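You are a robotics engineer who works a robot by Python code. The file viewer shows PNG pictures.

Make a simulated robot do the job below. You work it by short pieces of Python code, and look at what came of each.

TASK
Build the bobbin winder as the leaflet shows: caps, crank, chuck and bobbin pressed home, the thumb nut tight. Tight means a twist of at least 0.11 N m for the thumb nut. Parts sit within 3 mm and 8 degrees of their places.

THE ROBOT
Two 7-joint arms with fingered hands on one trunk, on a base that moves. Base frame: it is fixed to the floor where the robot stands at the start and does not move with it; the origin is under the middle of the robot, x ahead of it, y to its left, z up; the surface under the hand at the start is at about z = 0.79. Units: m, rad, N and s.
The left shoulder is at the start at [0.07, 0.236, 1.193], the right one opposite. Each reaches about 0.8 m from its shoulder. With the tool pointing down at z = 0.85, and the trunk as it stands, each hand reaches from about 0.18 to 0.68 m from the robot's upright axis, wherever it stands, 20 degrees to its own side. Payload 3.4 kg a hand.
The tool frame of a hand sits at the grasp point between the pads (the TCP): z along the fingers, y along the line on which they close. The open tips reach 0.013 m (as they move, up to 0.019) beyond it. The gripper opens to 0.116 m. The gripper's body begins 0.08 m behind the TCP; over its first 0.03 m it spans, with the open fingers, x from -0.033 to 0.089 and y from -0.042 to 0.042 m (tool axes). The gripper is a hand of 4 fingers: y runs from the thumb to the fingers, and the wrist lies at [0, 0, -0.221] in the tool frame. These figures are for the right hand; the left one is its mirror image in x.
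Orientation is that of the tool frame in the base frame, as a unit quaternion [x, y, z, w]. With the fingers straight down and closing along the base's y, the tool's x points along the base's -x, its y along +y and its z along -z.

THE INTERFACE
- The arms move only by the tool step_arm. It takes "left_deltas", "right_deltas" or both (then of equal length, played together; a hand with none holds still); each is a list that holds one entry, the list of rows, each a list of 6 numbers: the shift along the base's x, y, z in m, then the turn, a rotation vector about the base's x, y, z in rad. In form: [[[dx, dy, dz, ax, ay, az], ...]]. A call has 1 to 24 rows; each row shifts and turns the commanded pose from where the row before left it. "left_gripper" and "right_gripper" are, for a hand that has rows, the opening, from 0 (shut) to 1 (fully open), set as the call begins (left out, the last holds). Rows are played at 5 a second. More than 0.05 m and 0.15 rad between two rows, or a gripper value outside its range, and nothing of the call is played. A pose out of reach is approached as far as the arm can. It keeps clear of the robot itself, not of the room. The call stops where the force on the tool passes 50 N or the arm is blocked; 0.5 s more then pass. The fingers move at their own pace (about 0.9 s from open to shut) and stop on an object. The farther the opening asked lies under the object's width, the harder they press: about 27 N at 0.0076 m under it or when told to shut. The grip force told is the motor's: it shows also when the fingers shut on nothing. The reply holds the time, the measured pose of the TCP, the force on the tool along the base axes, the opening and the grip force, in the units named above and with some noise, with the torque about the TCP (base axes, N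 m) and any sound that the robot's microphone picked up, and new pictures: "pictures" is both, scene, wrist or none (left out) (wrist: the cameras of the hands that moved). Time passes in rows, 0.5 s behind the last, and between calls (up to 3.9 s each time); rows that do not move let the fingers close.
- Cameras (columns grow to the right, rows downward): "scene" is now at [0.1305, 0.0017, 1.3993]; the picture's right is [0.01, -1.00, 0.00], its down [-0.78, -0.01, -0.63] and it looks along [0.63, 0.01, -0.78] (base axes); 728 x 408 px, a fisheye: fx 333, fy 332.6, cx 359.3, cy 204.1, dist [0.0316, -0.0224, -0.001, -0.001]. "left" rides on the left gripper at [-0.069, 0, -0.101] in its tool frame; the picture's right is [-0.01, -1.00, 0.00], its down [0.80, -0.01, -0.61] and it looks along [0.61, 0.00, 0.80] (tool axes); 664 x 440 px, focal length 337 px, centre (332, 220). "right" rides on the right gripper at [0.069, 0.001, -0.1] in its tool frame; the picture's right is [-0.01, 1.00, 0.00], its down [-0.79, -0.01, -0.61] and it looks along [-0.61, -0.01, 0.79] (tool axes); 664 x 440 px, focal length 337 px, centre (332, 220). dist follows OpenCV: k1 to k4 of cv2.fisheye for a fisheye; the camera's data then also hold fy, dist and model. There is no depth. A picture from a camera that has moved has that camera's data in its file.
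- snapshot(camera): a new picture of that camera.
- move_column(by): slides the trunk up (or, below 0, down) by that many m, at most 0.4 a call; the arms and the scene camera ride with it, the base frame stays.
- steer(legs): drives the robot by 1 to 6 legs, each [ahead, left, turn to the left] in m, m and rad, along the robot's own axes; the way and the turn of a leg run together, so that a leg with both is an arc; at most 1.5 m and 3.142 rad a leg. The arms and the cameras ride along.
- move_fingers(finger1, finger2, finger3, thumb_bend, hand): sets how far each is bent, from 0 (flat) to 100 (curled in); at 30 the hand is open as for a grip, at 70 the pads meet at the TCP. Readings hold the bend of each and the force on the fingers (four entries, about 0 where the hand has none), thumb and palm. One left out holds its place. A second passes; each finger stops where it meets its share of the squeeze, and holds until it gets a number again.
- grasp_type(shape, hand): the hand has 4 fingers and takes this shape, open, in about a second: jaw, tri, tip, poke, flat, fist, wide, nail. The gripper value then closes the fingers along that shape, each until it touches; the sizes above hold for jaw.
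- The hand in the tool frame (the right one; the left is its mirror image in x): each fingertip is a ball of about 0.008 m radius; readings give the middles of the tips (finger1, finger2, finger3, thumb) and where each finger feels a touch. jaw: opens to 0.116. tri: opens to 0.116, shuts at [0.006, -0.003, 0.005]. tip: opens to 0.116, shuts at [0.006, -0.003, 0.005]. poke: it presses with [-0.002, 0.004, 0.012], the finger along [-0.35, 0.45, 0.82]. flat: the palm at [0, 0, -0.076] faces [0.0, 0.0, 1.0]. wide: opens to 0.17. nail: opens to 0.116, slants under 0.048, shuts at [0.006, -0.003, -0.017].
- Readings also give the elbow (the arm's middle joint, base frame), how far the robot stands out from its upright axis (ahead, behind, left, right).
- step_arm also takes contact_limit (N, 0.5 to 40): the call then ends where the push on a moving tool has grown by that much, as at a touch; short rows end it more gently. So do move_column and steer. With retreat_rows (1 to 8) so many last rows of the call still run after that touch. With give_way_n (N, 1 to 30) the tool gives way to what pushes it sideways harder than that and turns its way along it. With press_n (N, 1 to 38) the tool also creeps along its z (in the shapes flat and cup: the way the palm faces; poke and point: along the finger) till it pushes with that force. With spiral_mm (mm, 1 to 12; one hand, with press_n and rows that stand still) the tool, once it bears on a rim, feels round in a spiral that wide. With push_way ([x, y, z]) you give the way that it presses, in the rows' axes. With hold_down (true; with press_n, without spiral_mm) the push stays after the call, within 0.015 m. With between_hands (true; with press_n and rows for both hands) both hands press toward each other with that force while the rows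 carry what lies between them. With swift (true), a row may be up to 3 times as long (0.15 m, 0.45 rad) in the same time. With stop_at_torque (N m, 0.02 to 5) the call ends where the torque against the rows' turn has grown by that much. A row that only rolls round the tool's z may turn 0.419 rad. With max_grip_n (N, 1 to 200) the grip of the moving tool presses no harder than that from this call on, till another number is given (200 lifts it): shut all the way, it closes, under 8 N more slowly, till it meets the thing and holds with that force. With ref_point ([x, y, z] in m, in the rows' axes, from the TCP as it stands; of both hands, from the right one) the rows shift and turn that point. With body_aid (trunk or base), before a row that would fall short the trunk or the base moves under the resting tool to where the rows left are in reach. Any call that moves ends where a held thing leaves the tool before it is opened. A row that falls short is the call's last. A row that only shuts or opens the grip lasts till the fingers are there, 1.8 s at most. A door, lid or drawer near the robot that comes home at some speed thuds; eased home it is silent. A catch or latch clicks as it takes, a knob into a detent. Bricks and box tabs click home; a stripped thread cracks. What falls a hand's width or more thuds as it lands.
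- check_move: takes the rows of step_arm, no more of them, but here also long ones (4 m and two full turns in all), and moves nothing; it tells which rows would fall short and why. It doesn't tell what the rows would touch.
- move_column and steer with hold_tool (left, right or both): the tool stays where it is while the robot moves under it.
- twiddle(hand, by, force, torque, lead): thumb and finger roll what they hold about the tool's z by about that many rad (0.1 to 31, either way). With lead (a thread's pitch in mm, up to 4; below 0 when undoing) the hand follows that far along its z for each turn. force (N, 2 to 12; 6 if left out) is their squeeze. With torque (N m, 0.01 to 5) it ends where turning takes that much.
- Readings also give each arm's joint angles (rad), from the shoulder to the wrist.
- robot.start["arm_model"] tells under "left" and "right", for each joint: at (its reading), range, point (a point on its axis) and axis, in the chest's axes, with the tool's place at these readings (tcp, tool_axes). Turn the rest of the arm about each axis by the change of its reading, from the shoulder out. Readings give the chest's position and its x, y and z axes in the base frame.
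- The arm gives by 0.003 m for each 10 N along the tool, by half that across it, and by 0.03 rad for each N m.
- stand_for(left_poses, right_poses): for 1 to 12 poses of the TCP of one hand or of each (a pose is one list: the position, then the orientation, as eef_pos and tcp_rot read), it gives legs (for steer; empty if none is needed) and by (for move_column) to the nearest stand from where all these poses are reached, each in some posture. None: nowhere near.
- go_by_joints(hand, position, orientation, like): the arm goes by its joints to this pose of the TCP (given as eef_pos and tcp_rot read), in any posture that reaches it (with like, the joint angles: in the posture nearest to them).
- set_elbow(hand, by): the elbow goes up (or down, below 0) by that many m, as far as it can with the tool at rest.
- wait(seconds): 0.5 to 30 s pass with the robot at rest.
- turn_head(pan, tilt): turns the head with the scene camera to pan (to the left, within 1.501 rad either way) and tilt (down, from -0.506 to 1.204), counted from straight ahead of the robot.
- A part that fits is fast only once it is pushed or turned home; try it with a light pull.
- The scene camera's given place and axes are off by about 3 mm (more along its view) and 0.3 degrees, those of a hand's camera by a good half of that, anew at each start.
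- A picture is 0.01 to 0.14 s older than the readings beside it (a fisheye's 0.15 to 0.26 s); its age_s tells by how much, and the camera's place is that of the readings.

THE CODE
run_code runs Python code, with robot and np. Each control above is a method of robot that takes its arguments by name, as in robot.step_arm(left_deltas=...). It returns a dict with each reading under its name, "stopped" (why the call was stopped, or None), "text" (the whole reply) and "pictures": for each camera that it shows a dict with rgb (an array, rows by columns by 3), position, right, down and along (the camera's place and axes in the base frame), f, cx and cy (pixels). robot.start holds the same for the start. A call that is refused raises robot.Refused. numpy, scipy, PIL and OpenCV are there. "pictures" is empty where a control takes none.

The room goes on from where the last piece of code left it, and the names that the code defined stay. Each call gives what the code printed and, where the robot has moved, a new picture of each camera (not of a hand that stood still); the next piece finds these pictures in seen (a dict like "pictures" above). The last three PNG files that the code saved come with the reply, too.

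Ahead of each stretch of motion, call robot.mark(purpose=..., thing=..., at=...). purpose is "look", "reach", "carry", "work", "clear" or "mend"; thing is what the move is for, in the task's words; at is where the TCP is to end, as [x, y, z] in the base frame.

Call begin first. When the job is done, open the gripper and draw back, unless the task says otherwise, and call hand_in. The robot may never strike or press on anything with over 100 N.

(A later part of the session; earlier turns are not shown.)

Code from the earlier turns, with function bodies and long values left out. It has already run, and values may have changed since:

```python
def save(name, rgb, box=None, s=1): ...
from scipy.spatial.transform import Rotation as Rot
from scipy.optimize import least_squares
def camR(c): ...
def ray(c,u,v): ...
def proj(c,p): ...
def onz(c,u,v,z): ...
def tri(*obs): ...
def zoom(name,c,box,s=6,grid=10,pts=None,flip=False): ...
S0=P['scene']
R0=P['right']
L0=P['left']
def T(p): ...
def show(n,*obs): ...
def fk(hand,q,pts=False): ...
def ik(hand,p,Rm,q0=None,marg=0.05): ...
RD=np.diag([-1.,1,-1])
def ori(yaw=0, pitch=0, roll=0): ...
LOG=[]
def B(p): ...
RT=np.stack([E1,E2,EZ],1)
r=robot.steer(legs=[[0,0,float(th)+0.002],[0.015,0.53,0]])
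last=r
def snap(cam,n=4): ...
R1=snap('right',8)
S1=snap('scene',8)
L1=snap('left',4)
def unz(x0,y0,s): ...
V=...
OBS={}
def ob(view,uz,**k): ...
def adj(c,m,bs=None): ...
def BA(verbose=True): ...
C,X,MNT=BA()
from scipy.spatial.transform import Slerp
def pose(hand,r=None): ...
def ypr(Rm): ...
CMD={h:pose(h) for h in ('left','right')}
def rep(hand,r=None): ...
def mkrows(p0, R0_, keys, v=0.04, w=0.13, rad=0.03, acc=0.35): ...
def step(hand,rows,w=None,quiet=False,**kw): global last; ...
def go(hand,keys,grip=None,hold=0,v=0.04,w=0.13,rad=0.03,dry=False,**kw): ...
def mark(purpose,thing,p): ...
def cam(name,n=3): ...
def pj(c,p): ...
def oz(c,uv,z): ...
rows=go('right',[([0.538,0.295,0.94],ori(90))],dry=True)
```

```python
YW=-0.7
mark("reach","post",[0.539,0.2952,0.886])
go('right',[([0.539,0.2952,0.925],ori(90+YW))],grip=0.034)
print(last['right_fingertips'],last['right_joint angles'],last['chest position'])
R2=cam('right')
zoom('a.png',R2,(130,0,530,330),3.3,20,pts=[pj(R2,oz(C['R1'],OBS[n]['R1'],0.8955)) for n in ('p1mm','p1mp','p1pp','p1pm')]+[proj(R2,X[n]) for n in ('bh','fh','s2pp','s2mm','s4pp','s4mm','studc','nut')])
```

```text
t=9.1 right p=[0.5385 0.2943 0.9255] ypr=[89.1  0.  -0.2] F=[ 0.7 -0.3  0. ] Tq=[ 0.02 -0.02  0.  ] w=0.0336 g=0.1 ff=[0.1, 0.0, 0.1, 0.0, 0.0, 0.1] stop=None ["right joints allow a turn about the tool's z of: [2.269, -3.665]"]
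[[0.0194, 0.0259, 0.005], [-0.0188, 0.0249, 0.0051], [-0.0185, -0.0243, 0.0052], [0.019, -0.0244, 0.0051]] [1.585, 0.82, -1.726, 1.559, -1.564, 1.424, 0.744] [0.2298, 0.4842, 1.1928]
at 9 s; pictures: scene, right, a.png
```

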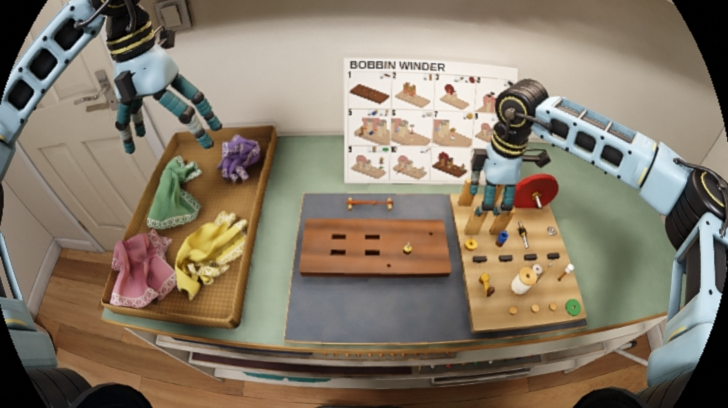

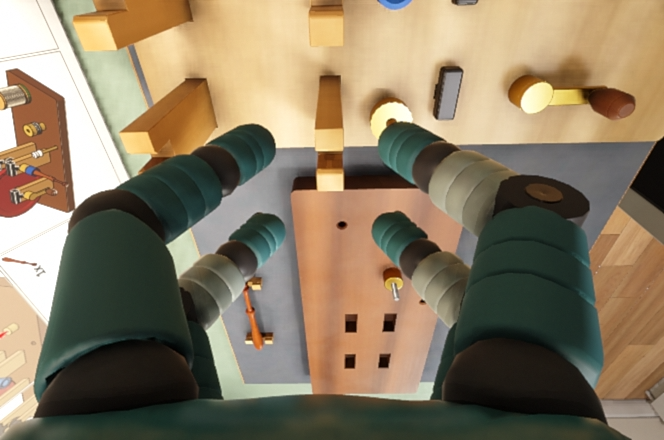

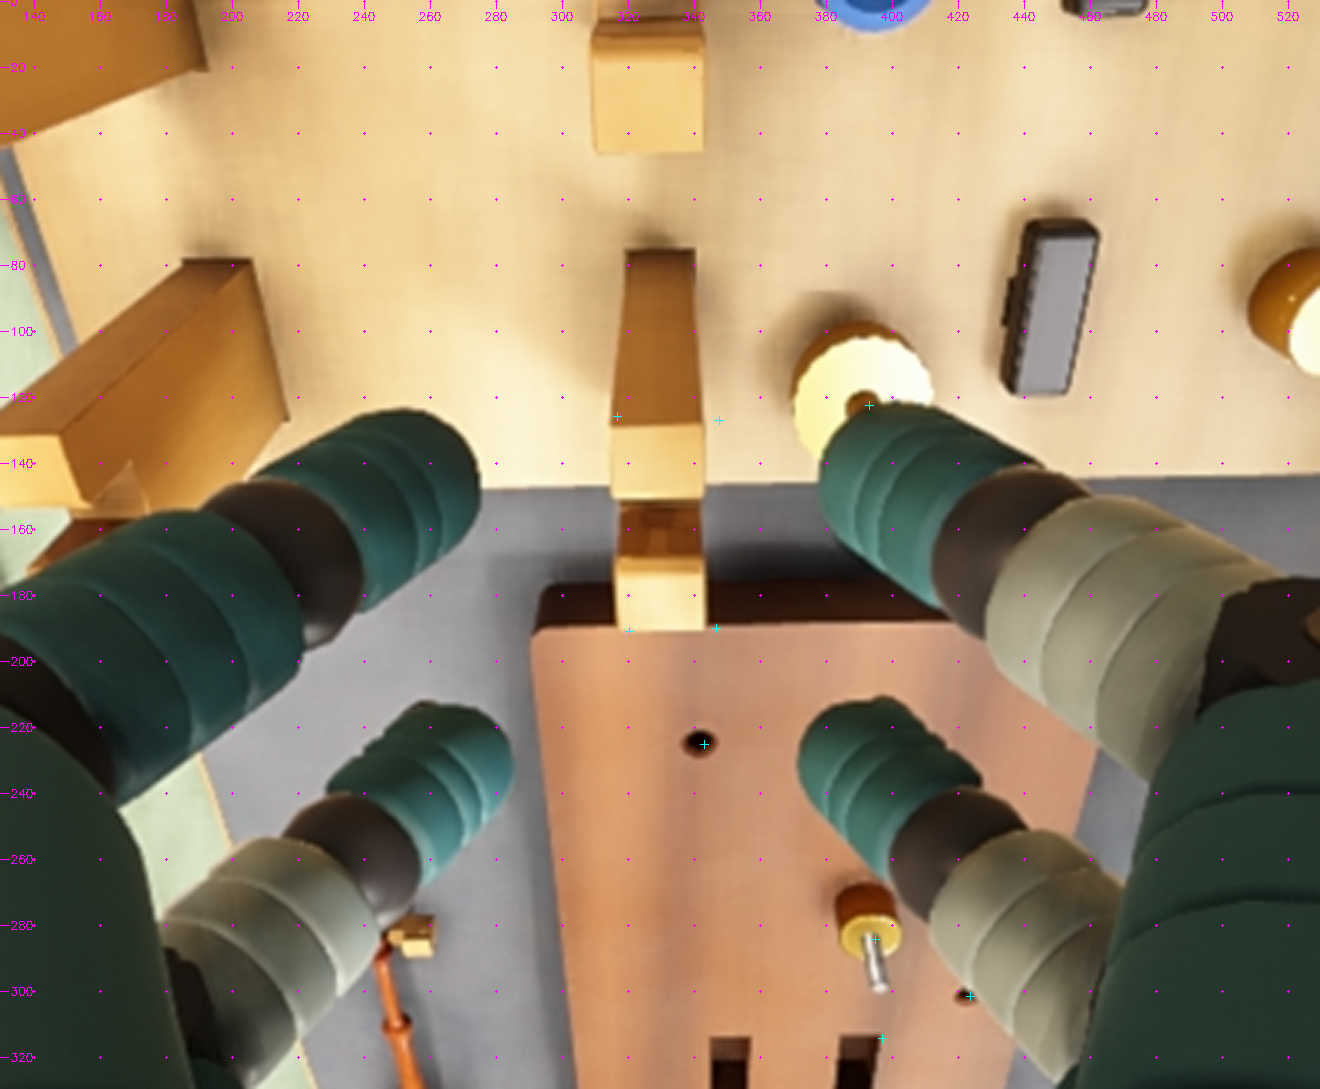

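```python
print(LOG[-1])
def camintool(c,r,hand='right'):
    Rm=Rot.from_quat(r[hand+'_tcp_rot']).as_matrix(); return Rm.T@(np.array(c['position'])-r[hand+'_eef_pos']),Rot.from_matrix(Rm.T@camR(c)).as_rotvec()
print(camintool(R0,robot.start));print(camintool(R1,r));print(camintool(R2['raw'],last))
print(robot.snapshot(camera='right')['text'])
def toolpt(c,uv,x=None,y=None,z=None):
    p,Rm=c['tcp']; o=Rm.T@(T(c['position'])-p); d=Rm.T@T(ray(c,*uv))
    i,val=(0,x) if x is not None else (1,y) if y is not None else (2,z)
    return o+d*(val-o[i])/d[i]
for n,uv in dict(tipL=(251,147),dipL=(215,168),pipL=(112,215),tipR=(402,146),dipR=(438,167),pipR=(540,215),mcpL=(115,390),mcpR=(520,390)).items(): print(n,toolpt(R2,uv,x=0.019))
zoom('a.png',R2,(290,0,480,200),6,10)
zoom('b.png',R2,(280,200,450,400),6,10)
```

```text
clock: 9.1
left_eef_pos: [0.7565, 0.5522, 1.1393]
left_tcp_rot: [0.204, 0.979, -0.001, -0.001]
left_ft_force: [-0.1, 0.2, -0.3]
left_torque: [0.01, -0.04, 0.03]
left_gripper_width: 0.1158
left_gripper_force: 0.0
left_shape: jaw
left_bend: [30.0, 30.0, 30.0, 30.0]
left_finger forces: [0.1, 0.0, 0.1, 0.0, 0.1, 0.0]
left_fingertips: [[-0.0182, 0.0653, 0.0051], [0.019, 0.0658, 0.0049], [0.0188, -0.0661, 0.0051], [-0.0191, -0.066, 0.0057]]
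left_joint angles: [1.944, 0.991, -1.518, 1.707, -1.307, 1.899, -0.803]
left_elbow: [0.6179, 0.8063, 1.2579]
right_eef_pos: [0.6107, 0.0605, 0.9255]
right_tcp_rot: [-0.545, 0.838, -0.001, -0.001]
right_ft_force: [0.5, -0.5, 0.0]
right_torque: [0.01, -0.03, 0.0]
right_gripper_width: 0.0336
right_gripper_force: 0.1
right_shape: jaw
right_bend: [58.0, 58.0, 58.0, 58.0]
right_finger forces: [0.1, 0.0, 0.1, 0.0, 0.0, 0.1]
right_fingertips: [[0.0194, 0.0259, 0.005], [-0.0188, 0.0249, 0.0051], [-0.0185, -0.0243, 0.0052], [0.019, -0.0244, 0.0051]]
right_joint angles: [1.585, 0.82, -1.726, 1.559, -1.564, 1.424, 0.744]
right_elbow: [0.3163, -0.0072, 1.1924]
right joints allow a turn about the tool's z of: [2.269, -3.665]
trunk travel left (down, up): [-0.7, 0.24]
robot x, y, heading: [0.2235, 0.487, -0.415]
stands out: [0.583, 0.263, 0.515, 0.486]
chest position: [0.2298, 0.4842, 1.1928]
chest axes: [[0.9165, -0.3999, -0.0029], [0.3999, 0.9166, -0.0002], [0.0028, -0.001, 1.0]]
head pan, tilt: [0.012, 0.89]
(array([ 0.0666,  0.0023, -0.1002]), array([-0.5098, -0.5151,  1.5175]))
(array([ 0.0682,  0.0009, -0.102 ]), array([-0.5072, -0.5138,  1.5191]))
(array([ 0.0673, -0.0014, -0.1001]), array([-0.5097, -0.5136,  1.518 ]))
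taken
tipL [ 0.019  -0.0268  0.0014]
dipL [ 0.019  -0.0347 -0.0123]
pipL [ 0.019  -0.0529 -0.0347]
tipR [0.019  0.0215 0.0009]
dipR [ 0.019   0.0294 -0.0132]
pipR [ 0.019   0.047  -0.0365]
mcpL [ 0.019  -0.0313 -0.0759]
mcpR [ 0.019   0.0246 -0.0764]
at 9 s; pictures: a.png, b.png
```

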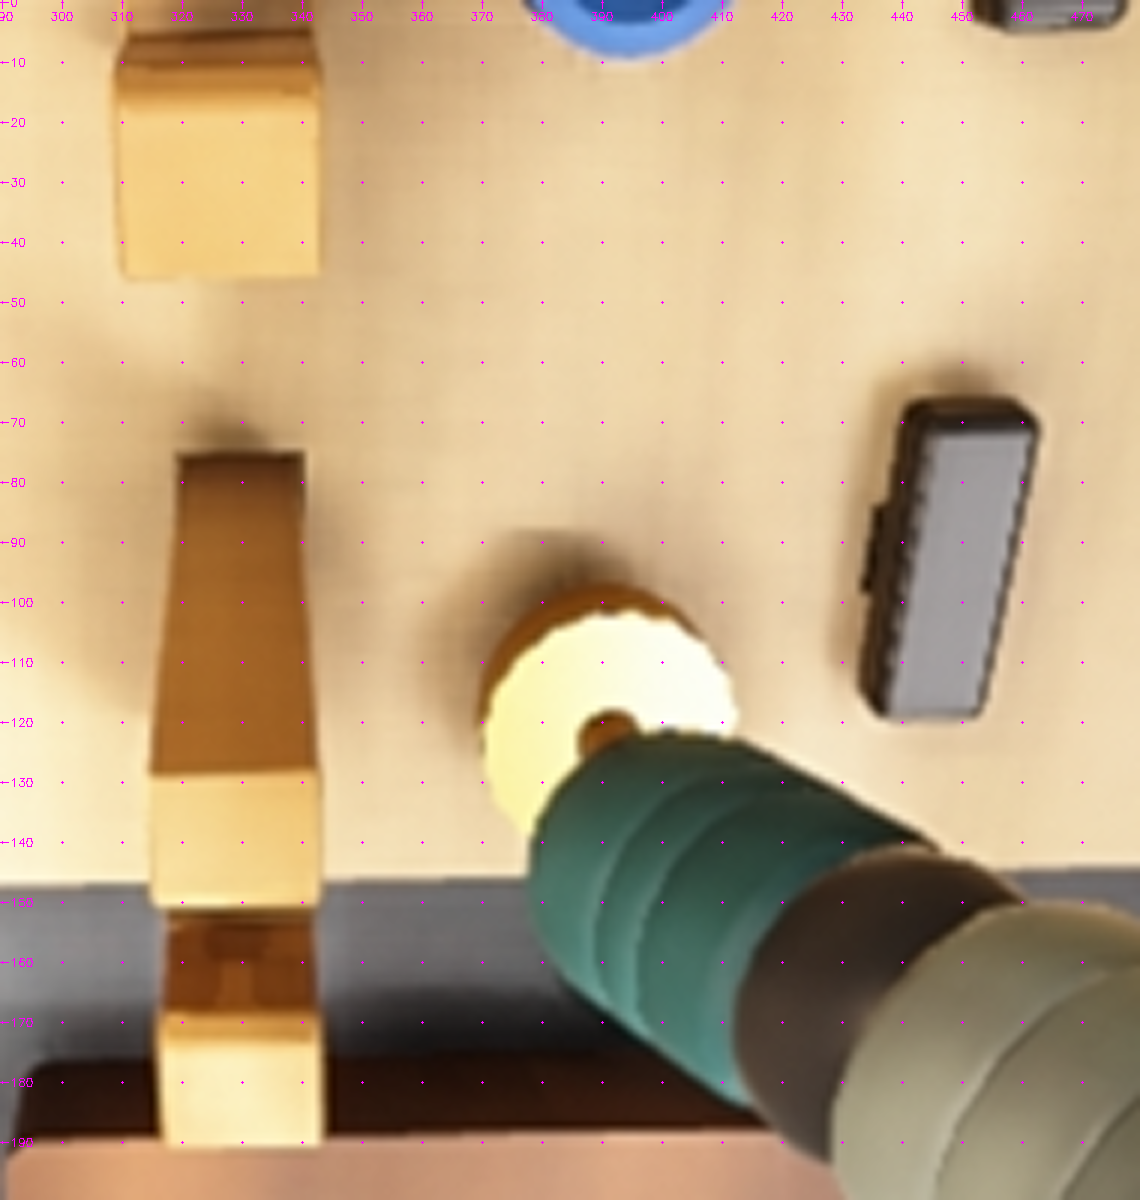

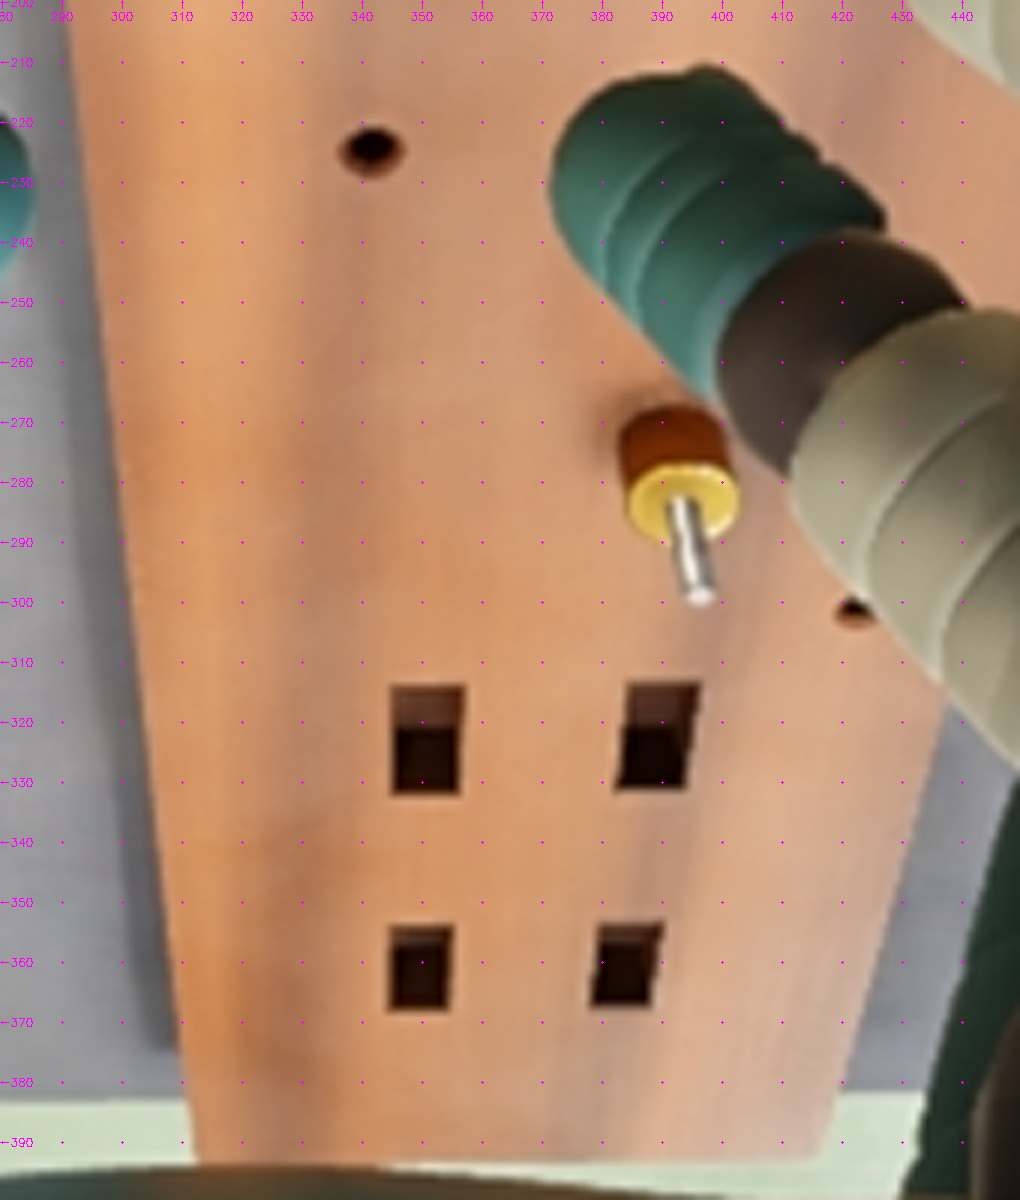

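```python
L2=snap('left',1);S2=snap('scene',1)
print(L1['position'],L2['position'],L1['along'],L2['along'],L1['right'],L2['right']);print(S1['position'],S2['position'],S1['along'],S2['along'])
V['R2']=(R2['raw'],'right',1)
ob('R2',unz(290,0,6),p1pm=(149,774),p1mm=(320,770),p1mp=(326,1146),p1pp=(163,1149),p2pp=(121,279),p2mp=(322,275),nut=(610,737),cap1=(960,576))
ob('R2',unz(280,200,6),bh=(372,152),fh=(856,611),studc=(684,503),s4pm=(627,683),s4mm=(701,681),s4mp=(686,789),s4pp=(615,791),s2pm=(598,924),s2mm=(664,922),s2mp=(651,1007),s2pp=(589,1008),
  s3pm=(391,686),s3mm=(466,685),s3mp=(460,794),s3pp=(390,795),s1pm=(389,927),s1mm=(455,926),s1mp=(449,1010),s1pp=(386,1011))
ob('S1',unz(290,185,8),s1pp=(335,397),s1pm=(447,397),s1mm=(446,433),s1mp=(331,433),s3pp=(601,398),s3pm=(716,398),s3mm=(717,434),s3mp=(600,434))
C,X,MNT=BA()
```

```text
[0.8203 0.5247 1.2404] [0.8198 0.5243 1.2409] [-0.5607  0.2358 -0.7938] [-0.5602  0.2363 -0.7939] [-0.3906 -0.9206  0.0025] [-0.3907 -0.9205  0.0017]
[0.3474 0.4362 1.3993] [0.3466 0.435  1.3993] [ 0.5776 -0.2447 -0.7788] [ 0.578  -0.2441 -0.7787]
mounts [[ 0.0004  0.0012 -0.0005  0.0005 -0.0022  0.0001]
 [ 0.0022  0.0007  0.0017 -0.0008 -0.0001  0.0041]
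 [-0.0005  0.0009 -0.0001 -0.0025 -0.0002 -0.0007]] base [ 0.0002  0.0002 -0.0013]
p1mm [0.5334 0.2816 0.8949] {'R1': [0.1, 0.4], 'R2': [0.2, -0.0]}
p1mp [0.5334 0.3113 0.8949] {'R1': [-0.0, -0.3], 'R2': [-0.2, 0.0]}
p1pp [0.5457 0.3113 0.8947] {'R1': [0.0, 0.2], 'R2': [0.1, -0.0]}
p1pm [0.545  0.2812 0.8957] {'R1': [-0.0, -0.5], 'R2': [-0.2, 0.0]}
p2mm [0.5327 0.222  0.8954] {'R1': [0.0, 0.4], 'R0': [0.1, -0.4]}
p2mp [0.5331 0.2516 0.8958] {'R1': [0.1, 0.2], 'R0': [0.2, -0.1], 'R2': [0.0, -0.1]}
p2pp [0.5446 0.2515 0.8954] {'R1': [0.0, 0.1], 'R0': [-0.3, 0.8], 'R2': [0.3, 0.0]}
p2pm [0.5444 0.2218 0.8961] {'R1': [-0.0, -0.4], 'R0': [-0.1, 0.4]}
p3mm [0.6132 0.2812 0.8944] {'R1': [-0.0, -0.3], 'R0': [-0.1, 0.3]}
p3mp [0.614  0.3105 0.8938] {'R1': [-0.0, -0.2], 'R0': [-0.1, 0.2]}
p3pp [0.6258 0.3103 0.8943] {'R1': [0.0, 0.2], 'R0': [0.1, -0.2]}
p3pm [0.625  0.2802 0.895 ] {'R1': [0.0, 0.1], 'R0': [0.0, -0.1]}
p4mm [0.6125 0.2207 0.8949] {'R1': [-0.0, -0.4], 'R0': [-0.1, 0.4]}
p4mp [0.6128 0.2503 0.8944] {'R1': [-0.0, -0.2], 'R0': [-0.1, 0.2]}
p4pp [0.6242 0.2508 0.8953] {'R1': [-0.0, -0.3], 'R0': [-0.1, 0.4]}
waxF [0.5719 0.1326 0.8654] {'R1': [-0.1, 0.5], 'R0': [0.0, -0.3], 'S1': [-0.4, -0.2], 'S0': [-0.5, 0.3]}
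spB [0.5623 0.1718 0.8209] {'R1': [0.0, -0.2], 'R0': [-0.1, -0.1], 'S1': [-0.4, -0.1], 'S0': [0.0, -0.8]}
disc1 [0.5365 0.0898 0.8203] {'R1': [0.1, -0.0], 'R0': [-0.0, -0.2], 'S1': [0.1, -0.2], 'S0': [0.1, -0.4]}
k4m [0.612  0.2207 0.8173] {'R1': [0.0, 0.3], 'R0': [0.1, -0.3]}
k3m [0.6132 0.2804 0.8156] {'R1': [0.0, 0.1], 'R0': [0.1, -0.1]}
bh [0.5336 0.3885 0.8221] {'R1': [-0.0, 0.2], 'R0': [0.0, -0.3], 'S1': [0.0, 0.0], 'S0': [-0.1, 0.2], 'R2': [-0.0, 0.1]}
bobT [0.6277 0.5712 0.8109] {'R1': [-0.1, -0.1], 'S1': [-0.2, -0.2]}
bobH [0.6265 0.4618 0.811 ] {'R1': [-0.0, -0.0], 'S1': [-0.0, -0.0]}
cr1 [0.6151 0.4704 0.8099] {'R1': [0.0, 0.0], 'S1': [0.1, 0.1]}
cr2 [0.637  0.4698 0.8108] {'R1': [0.1, 0.1], 'S1': [0.2, 0.1]}
cr3 [0.6164 0.5605 0.8087] {'R1': [0.0, 0.0], 'S1': [0.0, 0.0]}
cr4 [0.6382 0.5601 0.8098] {'R1': [0.1, 0.1], 'S1': [0.3, 0.3]}
matBL [0.667  0.6738 0.7992] {'R1': [-0.1, -0.2], 'S1': [-0.3, -0.6]}
spF [0.4947 0.172  0.8212] {'R0': [0.0, 0.1], 'S1': [0.3, -0.1], 'S0': [-0.1, 0.5]}
nut [0.503  0.3058 0.829 ] {'R0': [-0.0, -0.2], 'S1': [0.2, 0.0], 'S0': [0.1, 0.1], 'R2': [-0.1, 0.1]}
chuck [0.5086 0.2354 0.8494] {'R0': [0.1, 0.2], 'S1': [0.3, 0.5], 'S0': [0.1, 0.1]}
cap1 [0.4695 0.2921 0.8246] {'R0': [0.4, 0.1], 'S1': [-0.3, -0.2], 'S0': [-0.4, 0.0], 'R2': [-0.1, -0.5]}
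studc [0.4912 0.4429 0.8335] {'R0': [-0.1, -0.4], 'S1': [-0.0, 0.1], 'S0': [0.1, -0.4], 'R2': [-0.1, 0.1]}
spool [0.4023 0.2174 0.8664] {'L0': [0.1, -0.1], 'S1': [0.0, 0.4], 'S0': [-0.2, -0.0]}
disc2 [0.439  0.1627 0.8203] {'L0': [0.1, 0.0], 'S1': [-0.1, 0.1], 'S0': [-0.1, 0.1]}
felt [0.3439 0.0984 0.8202] {'L0': [0.0, 0.0], 'S1': [-0.1, 0.2], 'S0': [0.1, -0.2]}
pin [0.4131 0.1732 0.8881] {'L0': [-0.0, -0.1], 'S1': [0.3, -0.1], 'S0': [-0.1, 0.1]}
guide [0.4125 0.1134 0.8704] {'L0': [0.0, -0.1], 'S1': [0.3, -0.0], 'S0': [-0.2, 0.1]}
btn1 [0.3522 0.243  0.8231] {'L0': [-0.2, 0.1], 'S1': [-0.0, -0.2], 'S0': [0.3, -0.1]}
btn2 [0.3516 0.1929 0.8233] {'L0': [-0.1, -0.0], 'S1': [0.1, 0.0], 'S0': [0.1, -0.2]}
btn3 [0.351  0.1504 0.8228] {'L0': [-0.2, 0.1], 'S1': [-0.1, -0.2], 'S0': [0.3, -0.1]}
guideb [0.4116 0.1134 0.8174] {'L0': [0.2, 0.1], 'S1': [-0.4, 0.1], 'S0': [-0.1, 0.1]}
s2pp [0.4948 0.5968 0.8213] {'L1': [0.1, 0.1], 'S1': [-0.3, 0.0], 'R2': [-0.0, -0.1]}
s2pm [0.4948 0.5669 0.822 ] {'L1': [0.1, 0.0], 'S1': [-0.3, -0.0], 'R2': [0.0, -0.1]}
s2mm [0.4831 0.5669 0.8219] {'L1': [0.1, 0.2], 'S1': [-0.2, -0.1], 'R2': [-0.1, -0.1]}
s2mp [0.4831 0.5967 0.8215] {'L1': [-0.0, 0.0], 'S1': [0.1, -0.0], 'R2': [-0.0, 0.0]}
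s4pp [0.4942 0.5274 0.8216] {'L1': [-0.0, -0.0], 'S1': [0.1, 0.2], 'R2': [-0.1, 0.1]}
s4pm [0.4941 0.4978 0.822 ] {'L1': [-0.1, -0.0], 'S1': [0.3, 0.1], 'R2': [-0.0, 0.1]}
s4mm [0.4822 0.4979 0.8218] {'L1': [-0.1, -0.1], 'S1': [0.3, 0.1], 'R2': [0.0, 0.1]}
s4mp [0.4822 0.5273 0.8216] {'L1': [-0.1, -0.0], 'S1': [0.3, 0.2], 'R2': [-0.1, 0.1]}
fh [0.4593 0.4816 0.8214] {'L1': [0.0, -0.2], 'S1': [-0.2, -0.0], 'S0': [0.1, -0.1], 'R2': [0.3, -0.0]}
s3pm [0.5318 0.4971 0.8221] {'R2': [-0.0, 0.0], 'S1': [0.0, 0.0]}
s3mm [0.5199 0.4971 0.8223] {'R2': [-0.1, 0.1], 'S1': [0.1, 0.3]}
s3mp [0.5204 0.5272 0.8217] {'R2': [-0.1, 0.1], 'S1': [0.1, 0.2]}
s3pp [0.5321 0.5271 0.8217] {'R2': [0.0, -0.0], 'S1': [-0.0, -0.0]}
s1pm [0.5325 0.5672 0.8218] {'R2': [0.0, -0.0], 'S1': [-0.0, -0.1]}
s1mm [0.5207 0.567  0.822 ] {'R2': [-0.0, 0.0], 'S1': [0.0, 0.1]}
s1mp [0.5213 0.5969 0.8213] {'R2': [0.0, -0.0], 'S1': [-0.0, -0.1]}
s1pp [0.5332 0.5966 0.8214] {'R2': [0.1, -0.1], 'S1': [-0.1, -0.4]}
at 9 s; pictures: none, as the robot has not moved
```

```python
rv=np.mean([camintool(R0,robot.start)[1],camintool(R1,r)[1],camintool(R2['raw'],last)[1]],0)
CT={'right':[np.array([0.069,0.001,-0.100])+Rot.from_rotvec(rv).apply(MNT['right'][:3]),Rot.from_rotvec(rv).as_matrix()@Rot.from_rotvec(MNT['right'][3:]).as_matrix()]}
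print(CT)
def camat(c,hand,ps):
    p,Rm=ps; c=dict(c); c['position']=RT@(p+Rm@CT[hand][0]); c['right'],c['down'],c['along']=(RT@Rm@CT[hand][1]).T; c['tcp']=(np.array(p),Rm); return c
def ballpts(c,ctr,rad=0.008,n=24):
    o=T(c['position']); d=ctr-o; L=np.linalg.norm(d); d/=L; e=np.cross(d,[0.3,0.5,0.8]); e/=np.linalg.norm(e); g=np.cross(d,e)
    rr=rad*np.sqrt(1-rad**2/L**2); cc=ctr-d*rad**2/L
    return pj(c,[cc+rr*(np.cos(t)*e+np.sin(t)*g) for t in np.linspace(0,2*np.pi,n,endpoint=False)])
c=camat(R2,'right',CMD['right'])
pts=np.concatenate([ballpts(c,c['tcp'][0]+c['tcp'][1]@np.array(t)) for t in last['right_fingertips']])
zoom('a.png',c,(210,110,450,270),5,0,pts=pts)
for n in ('p1mm','p1mp','p1pp','p1pm'): print(n,oz(c,OBS[n]['R2'],0.8952),T(X[n]))
print(T(C['R2']['position']),T(c['position']),T(R2['position']))
```

```text
{'right': [array([ 0.0674,  0.0032, -0.0991]), array([[-0.0123, -0.7939, -0.6079],
       [ 0.9999, -0.011 , -0.006 ],
       [-0.0019, -0.6079,  0.794 ]])]}
p1mm [0.5317 0.2804 0.8952] [0.5334 0.2816 0.8949]
p1mp [0.5314 0.3099 0.8952] [0.5334 0.3113 0.8949]
p1pp [0.5437 0.3098 0.8952] [0.5457 0.3113 0.8947]
p1pm [0.543  0.2804 0.8952] [0.545  0.2812 0.8957]
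[0.5365 0.2288 1.025 ] [0.535  0.2278 1.0241] [0.5382 0.2286 1.0245]
at 9 s; pictures: a.png
```

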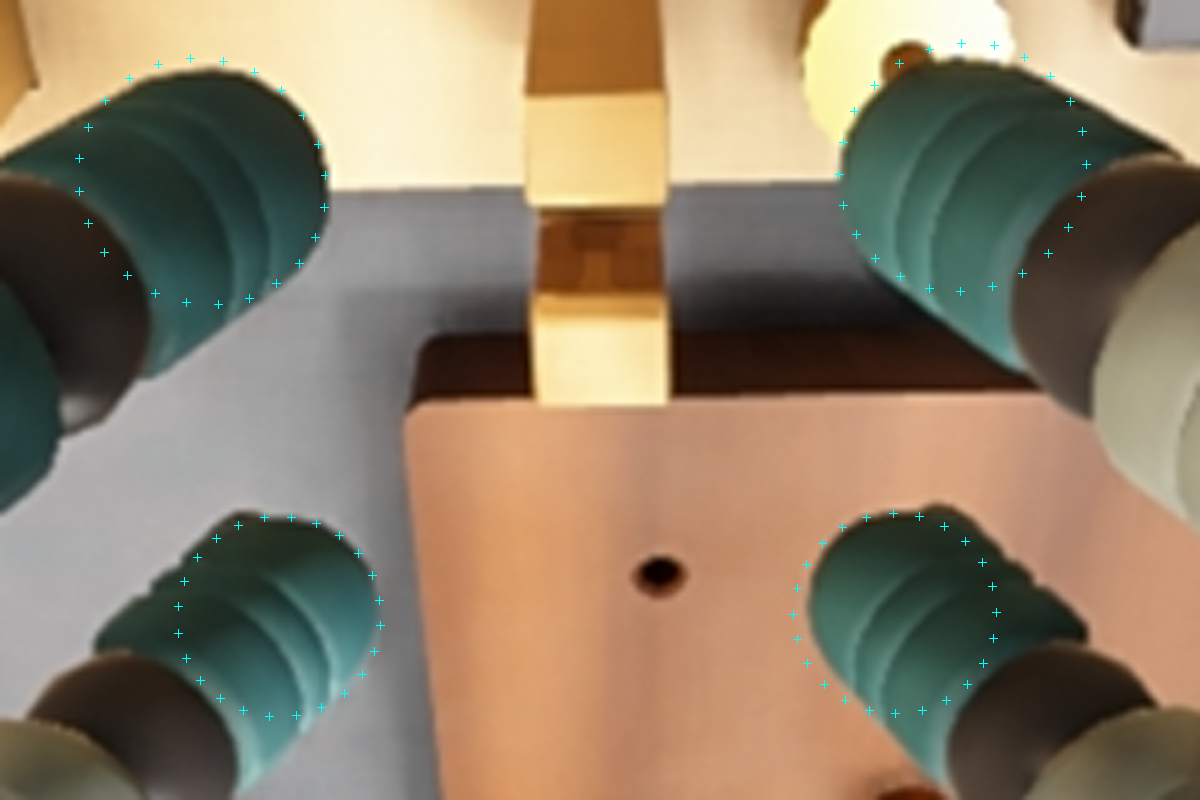

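```python
go('right',[([0.5376,0.2951,0.886],None)],v=0.02)
R3=camat(snap('right',2),'right',CMD['right'])
step('right',np.zeros((1,6)),0.0,max_grip_n=16)
print(last['right_fingertips']); print([l for l in last['text'].split('\n') if 'touch' in l])
R4=camat(snap('right',2),'right',CMD['right'])
zoom('a.png',R3,(230,20,430,280),4,20);zoom('b.png',R4,(230,20,430,280),4,20)
```

```text
t=10.5 right p=[0.5385 0.2942 0.8858] ypr=[89.1  0.  -0.2] F=[0.1 0.9 0.4] Tq=[0.01 0.01 0.02] w=0.0336 g=0.0 ff=[0.0, 0.0, 0.0, 0.1, 0.1, 0.1] stop=None ["right joints allow a turn about the tool's z of: [2.269, -3.665]"]
t=12.5 right p=[0.538  0.294  0.8861] ypr=[89.  -0.1 -0.2] F=[-0.9  0.4 -0.1] Tq=[-0.    0.05  0.  ] w=0.0029 g=12.7 ff=[0.1, 10.4, 11.1, 0.0, 0.0, 0.0] stop=None ["right joints allow a turn about the tool's z of: [2.269, -3.665]"]
[[0.0196, 0.0055, 0.0033], [-0.0189, 0.0104, 0.0047], [-0.0198, -0.0112, 0.0051], [0.0191, -0.0051, 0.0033]]
['right_touch: [-, [-0.0179, 0.0068, 0.0066], [-0.0179, -0.0052, 0.0056], -]']
at 13 s; pictures: scene, right, a.png, b.png
```

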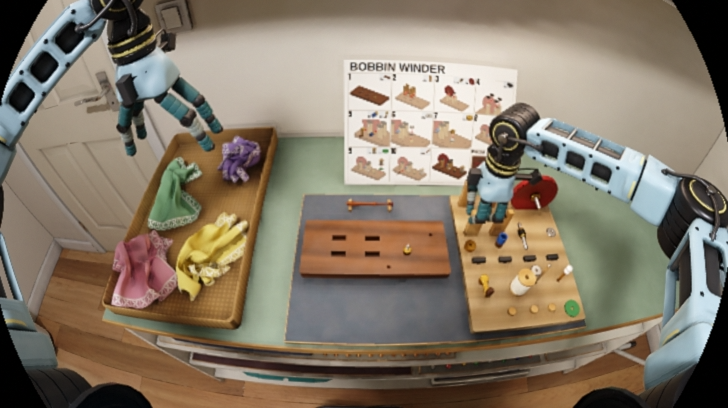

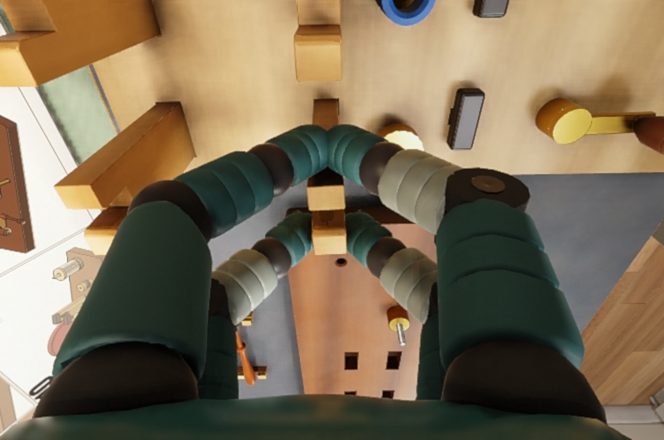

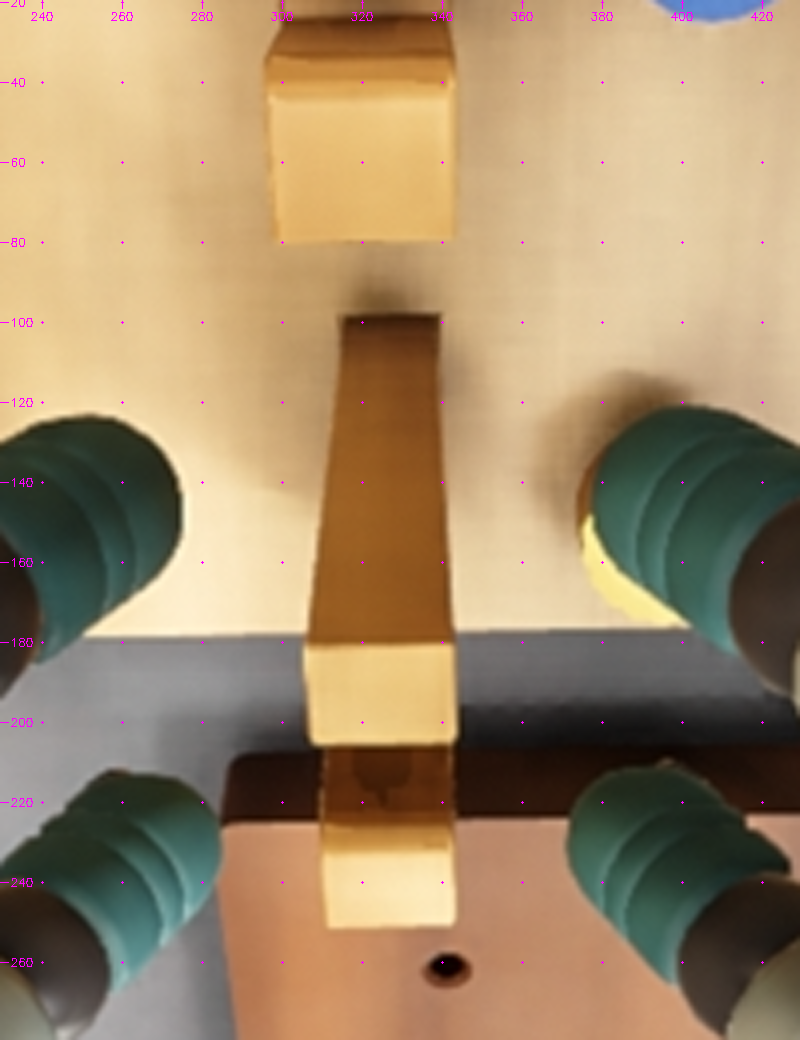

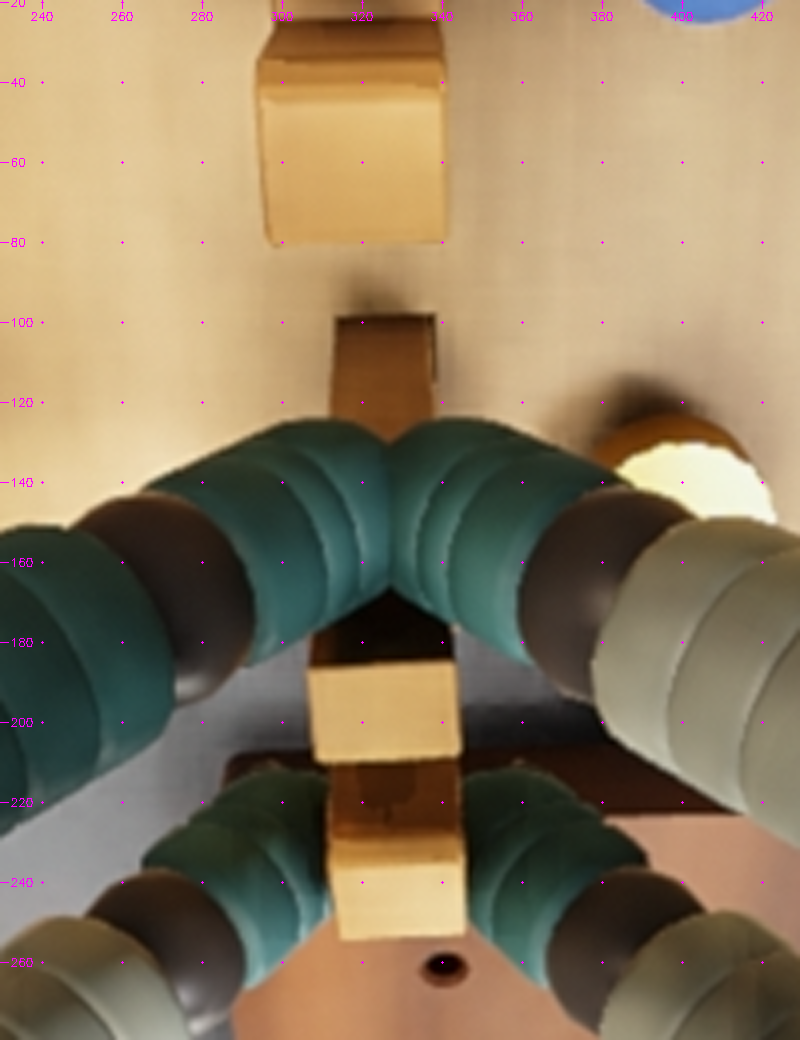

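```python
mark("mend","post",[0.5376,0.2951,0.93])
go('right',[([0.5376,0.2951,0.886],None),([0.5376,0.2951,0.93],None)],grip=0.03,v=0.02) if False else None
rows,p,Rm=mkrows(*CMD['right'],[([0.5376,0.2951,0.925],None)],v=0.02)
step('right',np.r_[np.zeros((3,6)),rows],0.03); CMD['right']=(p,Rm)
last=robot.grasp_type(shape='tip',hand='right'); print('\n'.join(l for l in last['text'].split('\n') if not l.startswith('left')))
```

```text
t=15.2 right p=[0.537  0.2926 0.9251] ypr=[89.   0.1 -0.2] F=[-0.2 -0.2  0. ] Tq=[-0.03  0.02 -0.01] w=0.0301 g=0.1 ff=[0.0, 0.1, 0.1, 0.1, 0.0, 0.1] stop=None ["right joints allow a turn about the tool's z of: [2.269, -3.665]"]
clock: 16.2
right_eef_pos: [0.6091, 0.0593, 0.9246]
right_tcp_rot: [-0.545, 0.839, -0.001, -0.001]
right_ft_force: [0.4, -0.3, -0.2]
right_torque: [-0.02, -0.01, 0.03]
right_gripper_width: 0.1155
right_gripper_force: 0.0
right_shape: tip
right_bend: [31.0, 31.0, 31.0, 30.0]
right_finger forces: [0.0, 0.0, 0.0, 0.1, 0.0, 0.0]
right_fingertips: [[0.0193, 0.0643, 0.0045], [-0.0194, 0.0649, 0.0053], [-0.0187, -0.0648, 0.0048], [0.019, -0.0649, 0.0048]]
right_joint angles: [1.571, 0.827, -1.723, 1.566, -1.574, 1.417, 0.745]
right_elbow: [0.3126, -0.0067, 1.1943]
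trunk travel left (down, up): [-0.705, 0.235]
robot x, y, heading: [0.2235, 0.4869, -0.415]
stands out: [0.596, 0.263, 0.516, 0.487]
chest position: [0.2296, 0.4851, 1.197]
chest axes: [[0.9166, -0.3999, -0.003], [0.3999, 0.9166, -0.0002], [0.0028, -0.0011, 1.0]]
head pan, tilt: [0.012, 0.89]
at 16 s; pictures: scene, right
```

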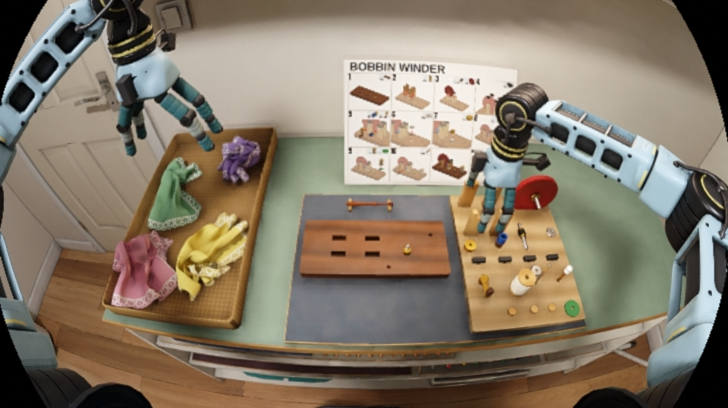

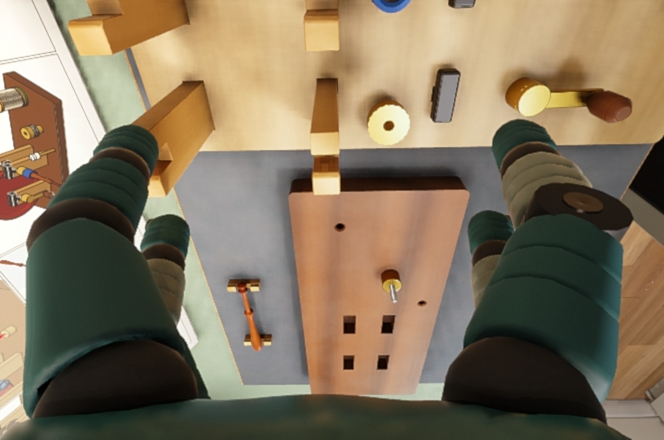

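```python
mark("reach","post",[0.5376,0.2951,0.886])
step('right',np.zeros((1,6)),0.03)
print(last['right_fingertips'],last['right_bend'])
```

```text
t=18.0 right p=[0.5374 0.2926 0.9246] ypr=[89.   0.  -0.2] F=[ 0.1 -0.2 -1.1] Tq=[ 0.01 -0.01  0.01] w=0.0307 g=0.0 ff=[0.0, 0.0, 0.0, 0.0, 0.0, 0.0] stop=None ["right joints allow a turn about the tool's z of: [2.269, -3.665]"]
[[0.0186, 0.0227, 0.004], [-0.0185, 0.0236, 0.0046], [-0.0192, -0.0226, 0.004], [0.0192, -0.0218, 0.0046]] [60.0, 60.0, 60.0, 60.0]
at 18 s; pictures: scene, right
```

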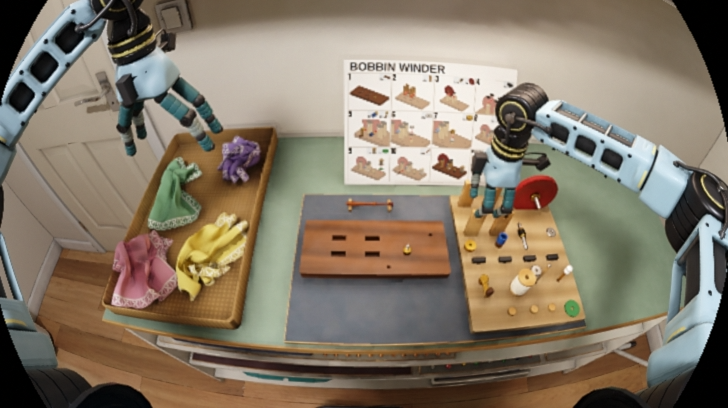

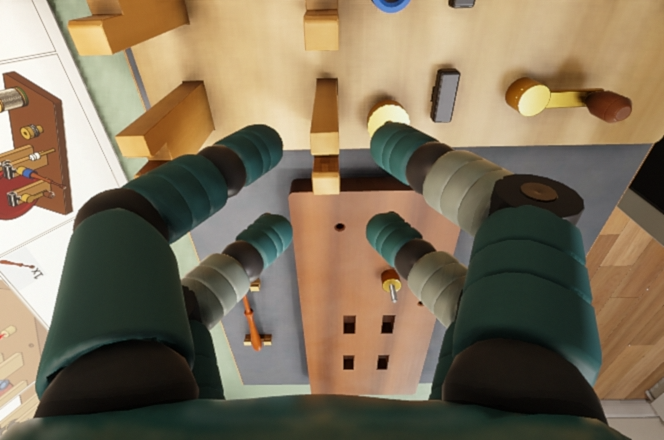

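```python
import re, json
def rd(text,key):
    for l in text.split('\n'):
        if l.startswith(key+':'): return json.loads(l.split(':',1)[1])
def tcp_of(text,hand): return T(rd(text,hand+'_eef_pos')),RT.T@Rot.from_quat(rd(text,hand+'_tcp_rot')).as_matrix()
def cam(name,n=3):
    c=snap(name,n)
    if name=='scene': c2=adj(c,MNT[name])
    elif name in CT: c2=camat(c,name,pose(name))
    else: c2=adj(c,MNT[name]); c2['tcp']=pose(name)
    c2['raw']=c
    return c2
R5=cam('right')
TCPS={'R0':tcp_of(robot.start['text'],'right'),'R1':tcp_of(r['text'],'right'),'R2':tcp_of(LOG[0],'right'),'R3':tcp_of(LOG[1],'right'),'R5':pose('right')}
for n,c in (('R0',R0),('R1',R1),('R2',R2['raw']),('R3',R3),('R5',R5['raw'])):
    p,Rm=TCPS[n]; print(n,Rm.T@(T(c['position'])-p))
zoom('a.png',R5,(280,0,480,200),6,10)
zoom('b.png',R5,(280,200,450,400),6,10)
zoom('c.png',R3,(280,230,450,400),6,10)
```

```text
R0 [ 0.0666  0.0023 -0.1002]
R1 [ 0.0682  0.0009 -0.102 ]
R2 [ 0.0673 -0.0014 -0.1001]
R3 [ 0.0668  0.0037 -0.0991]
R5 [ 0.0674  0.0014 -0.101 ]
at 18 s; pictures: a.png, b.png, c.png
```

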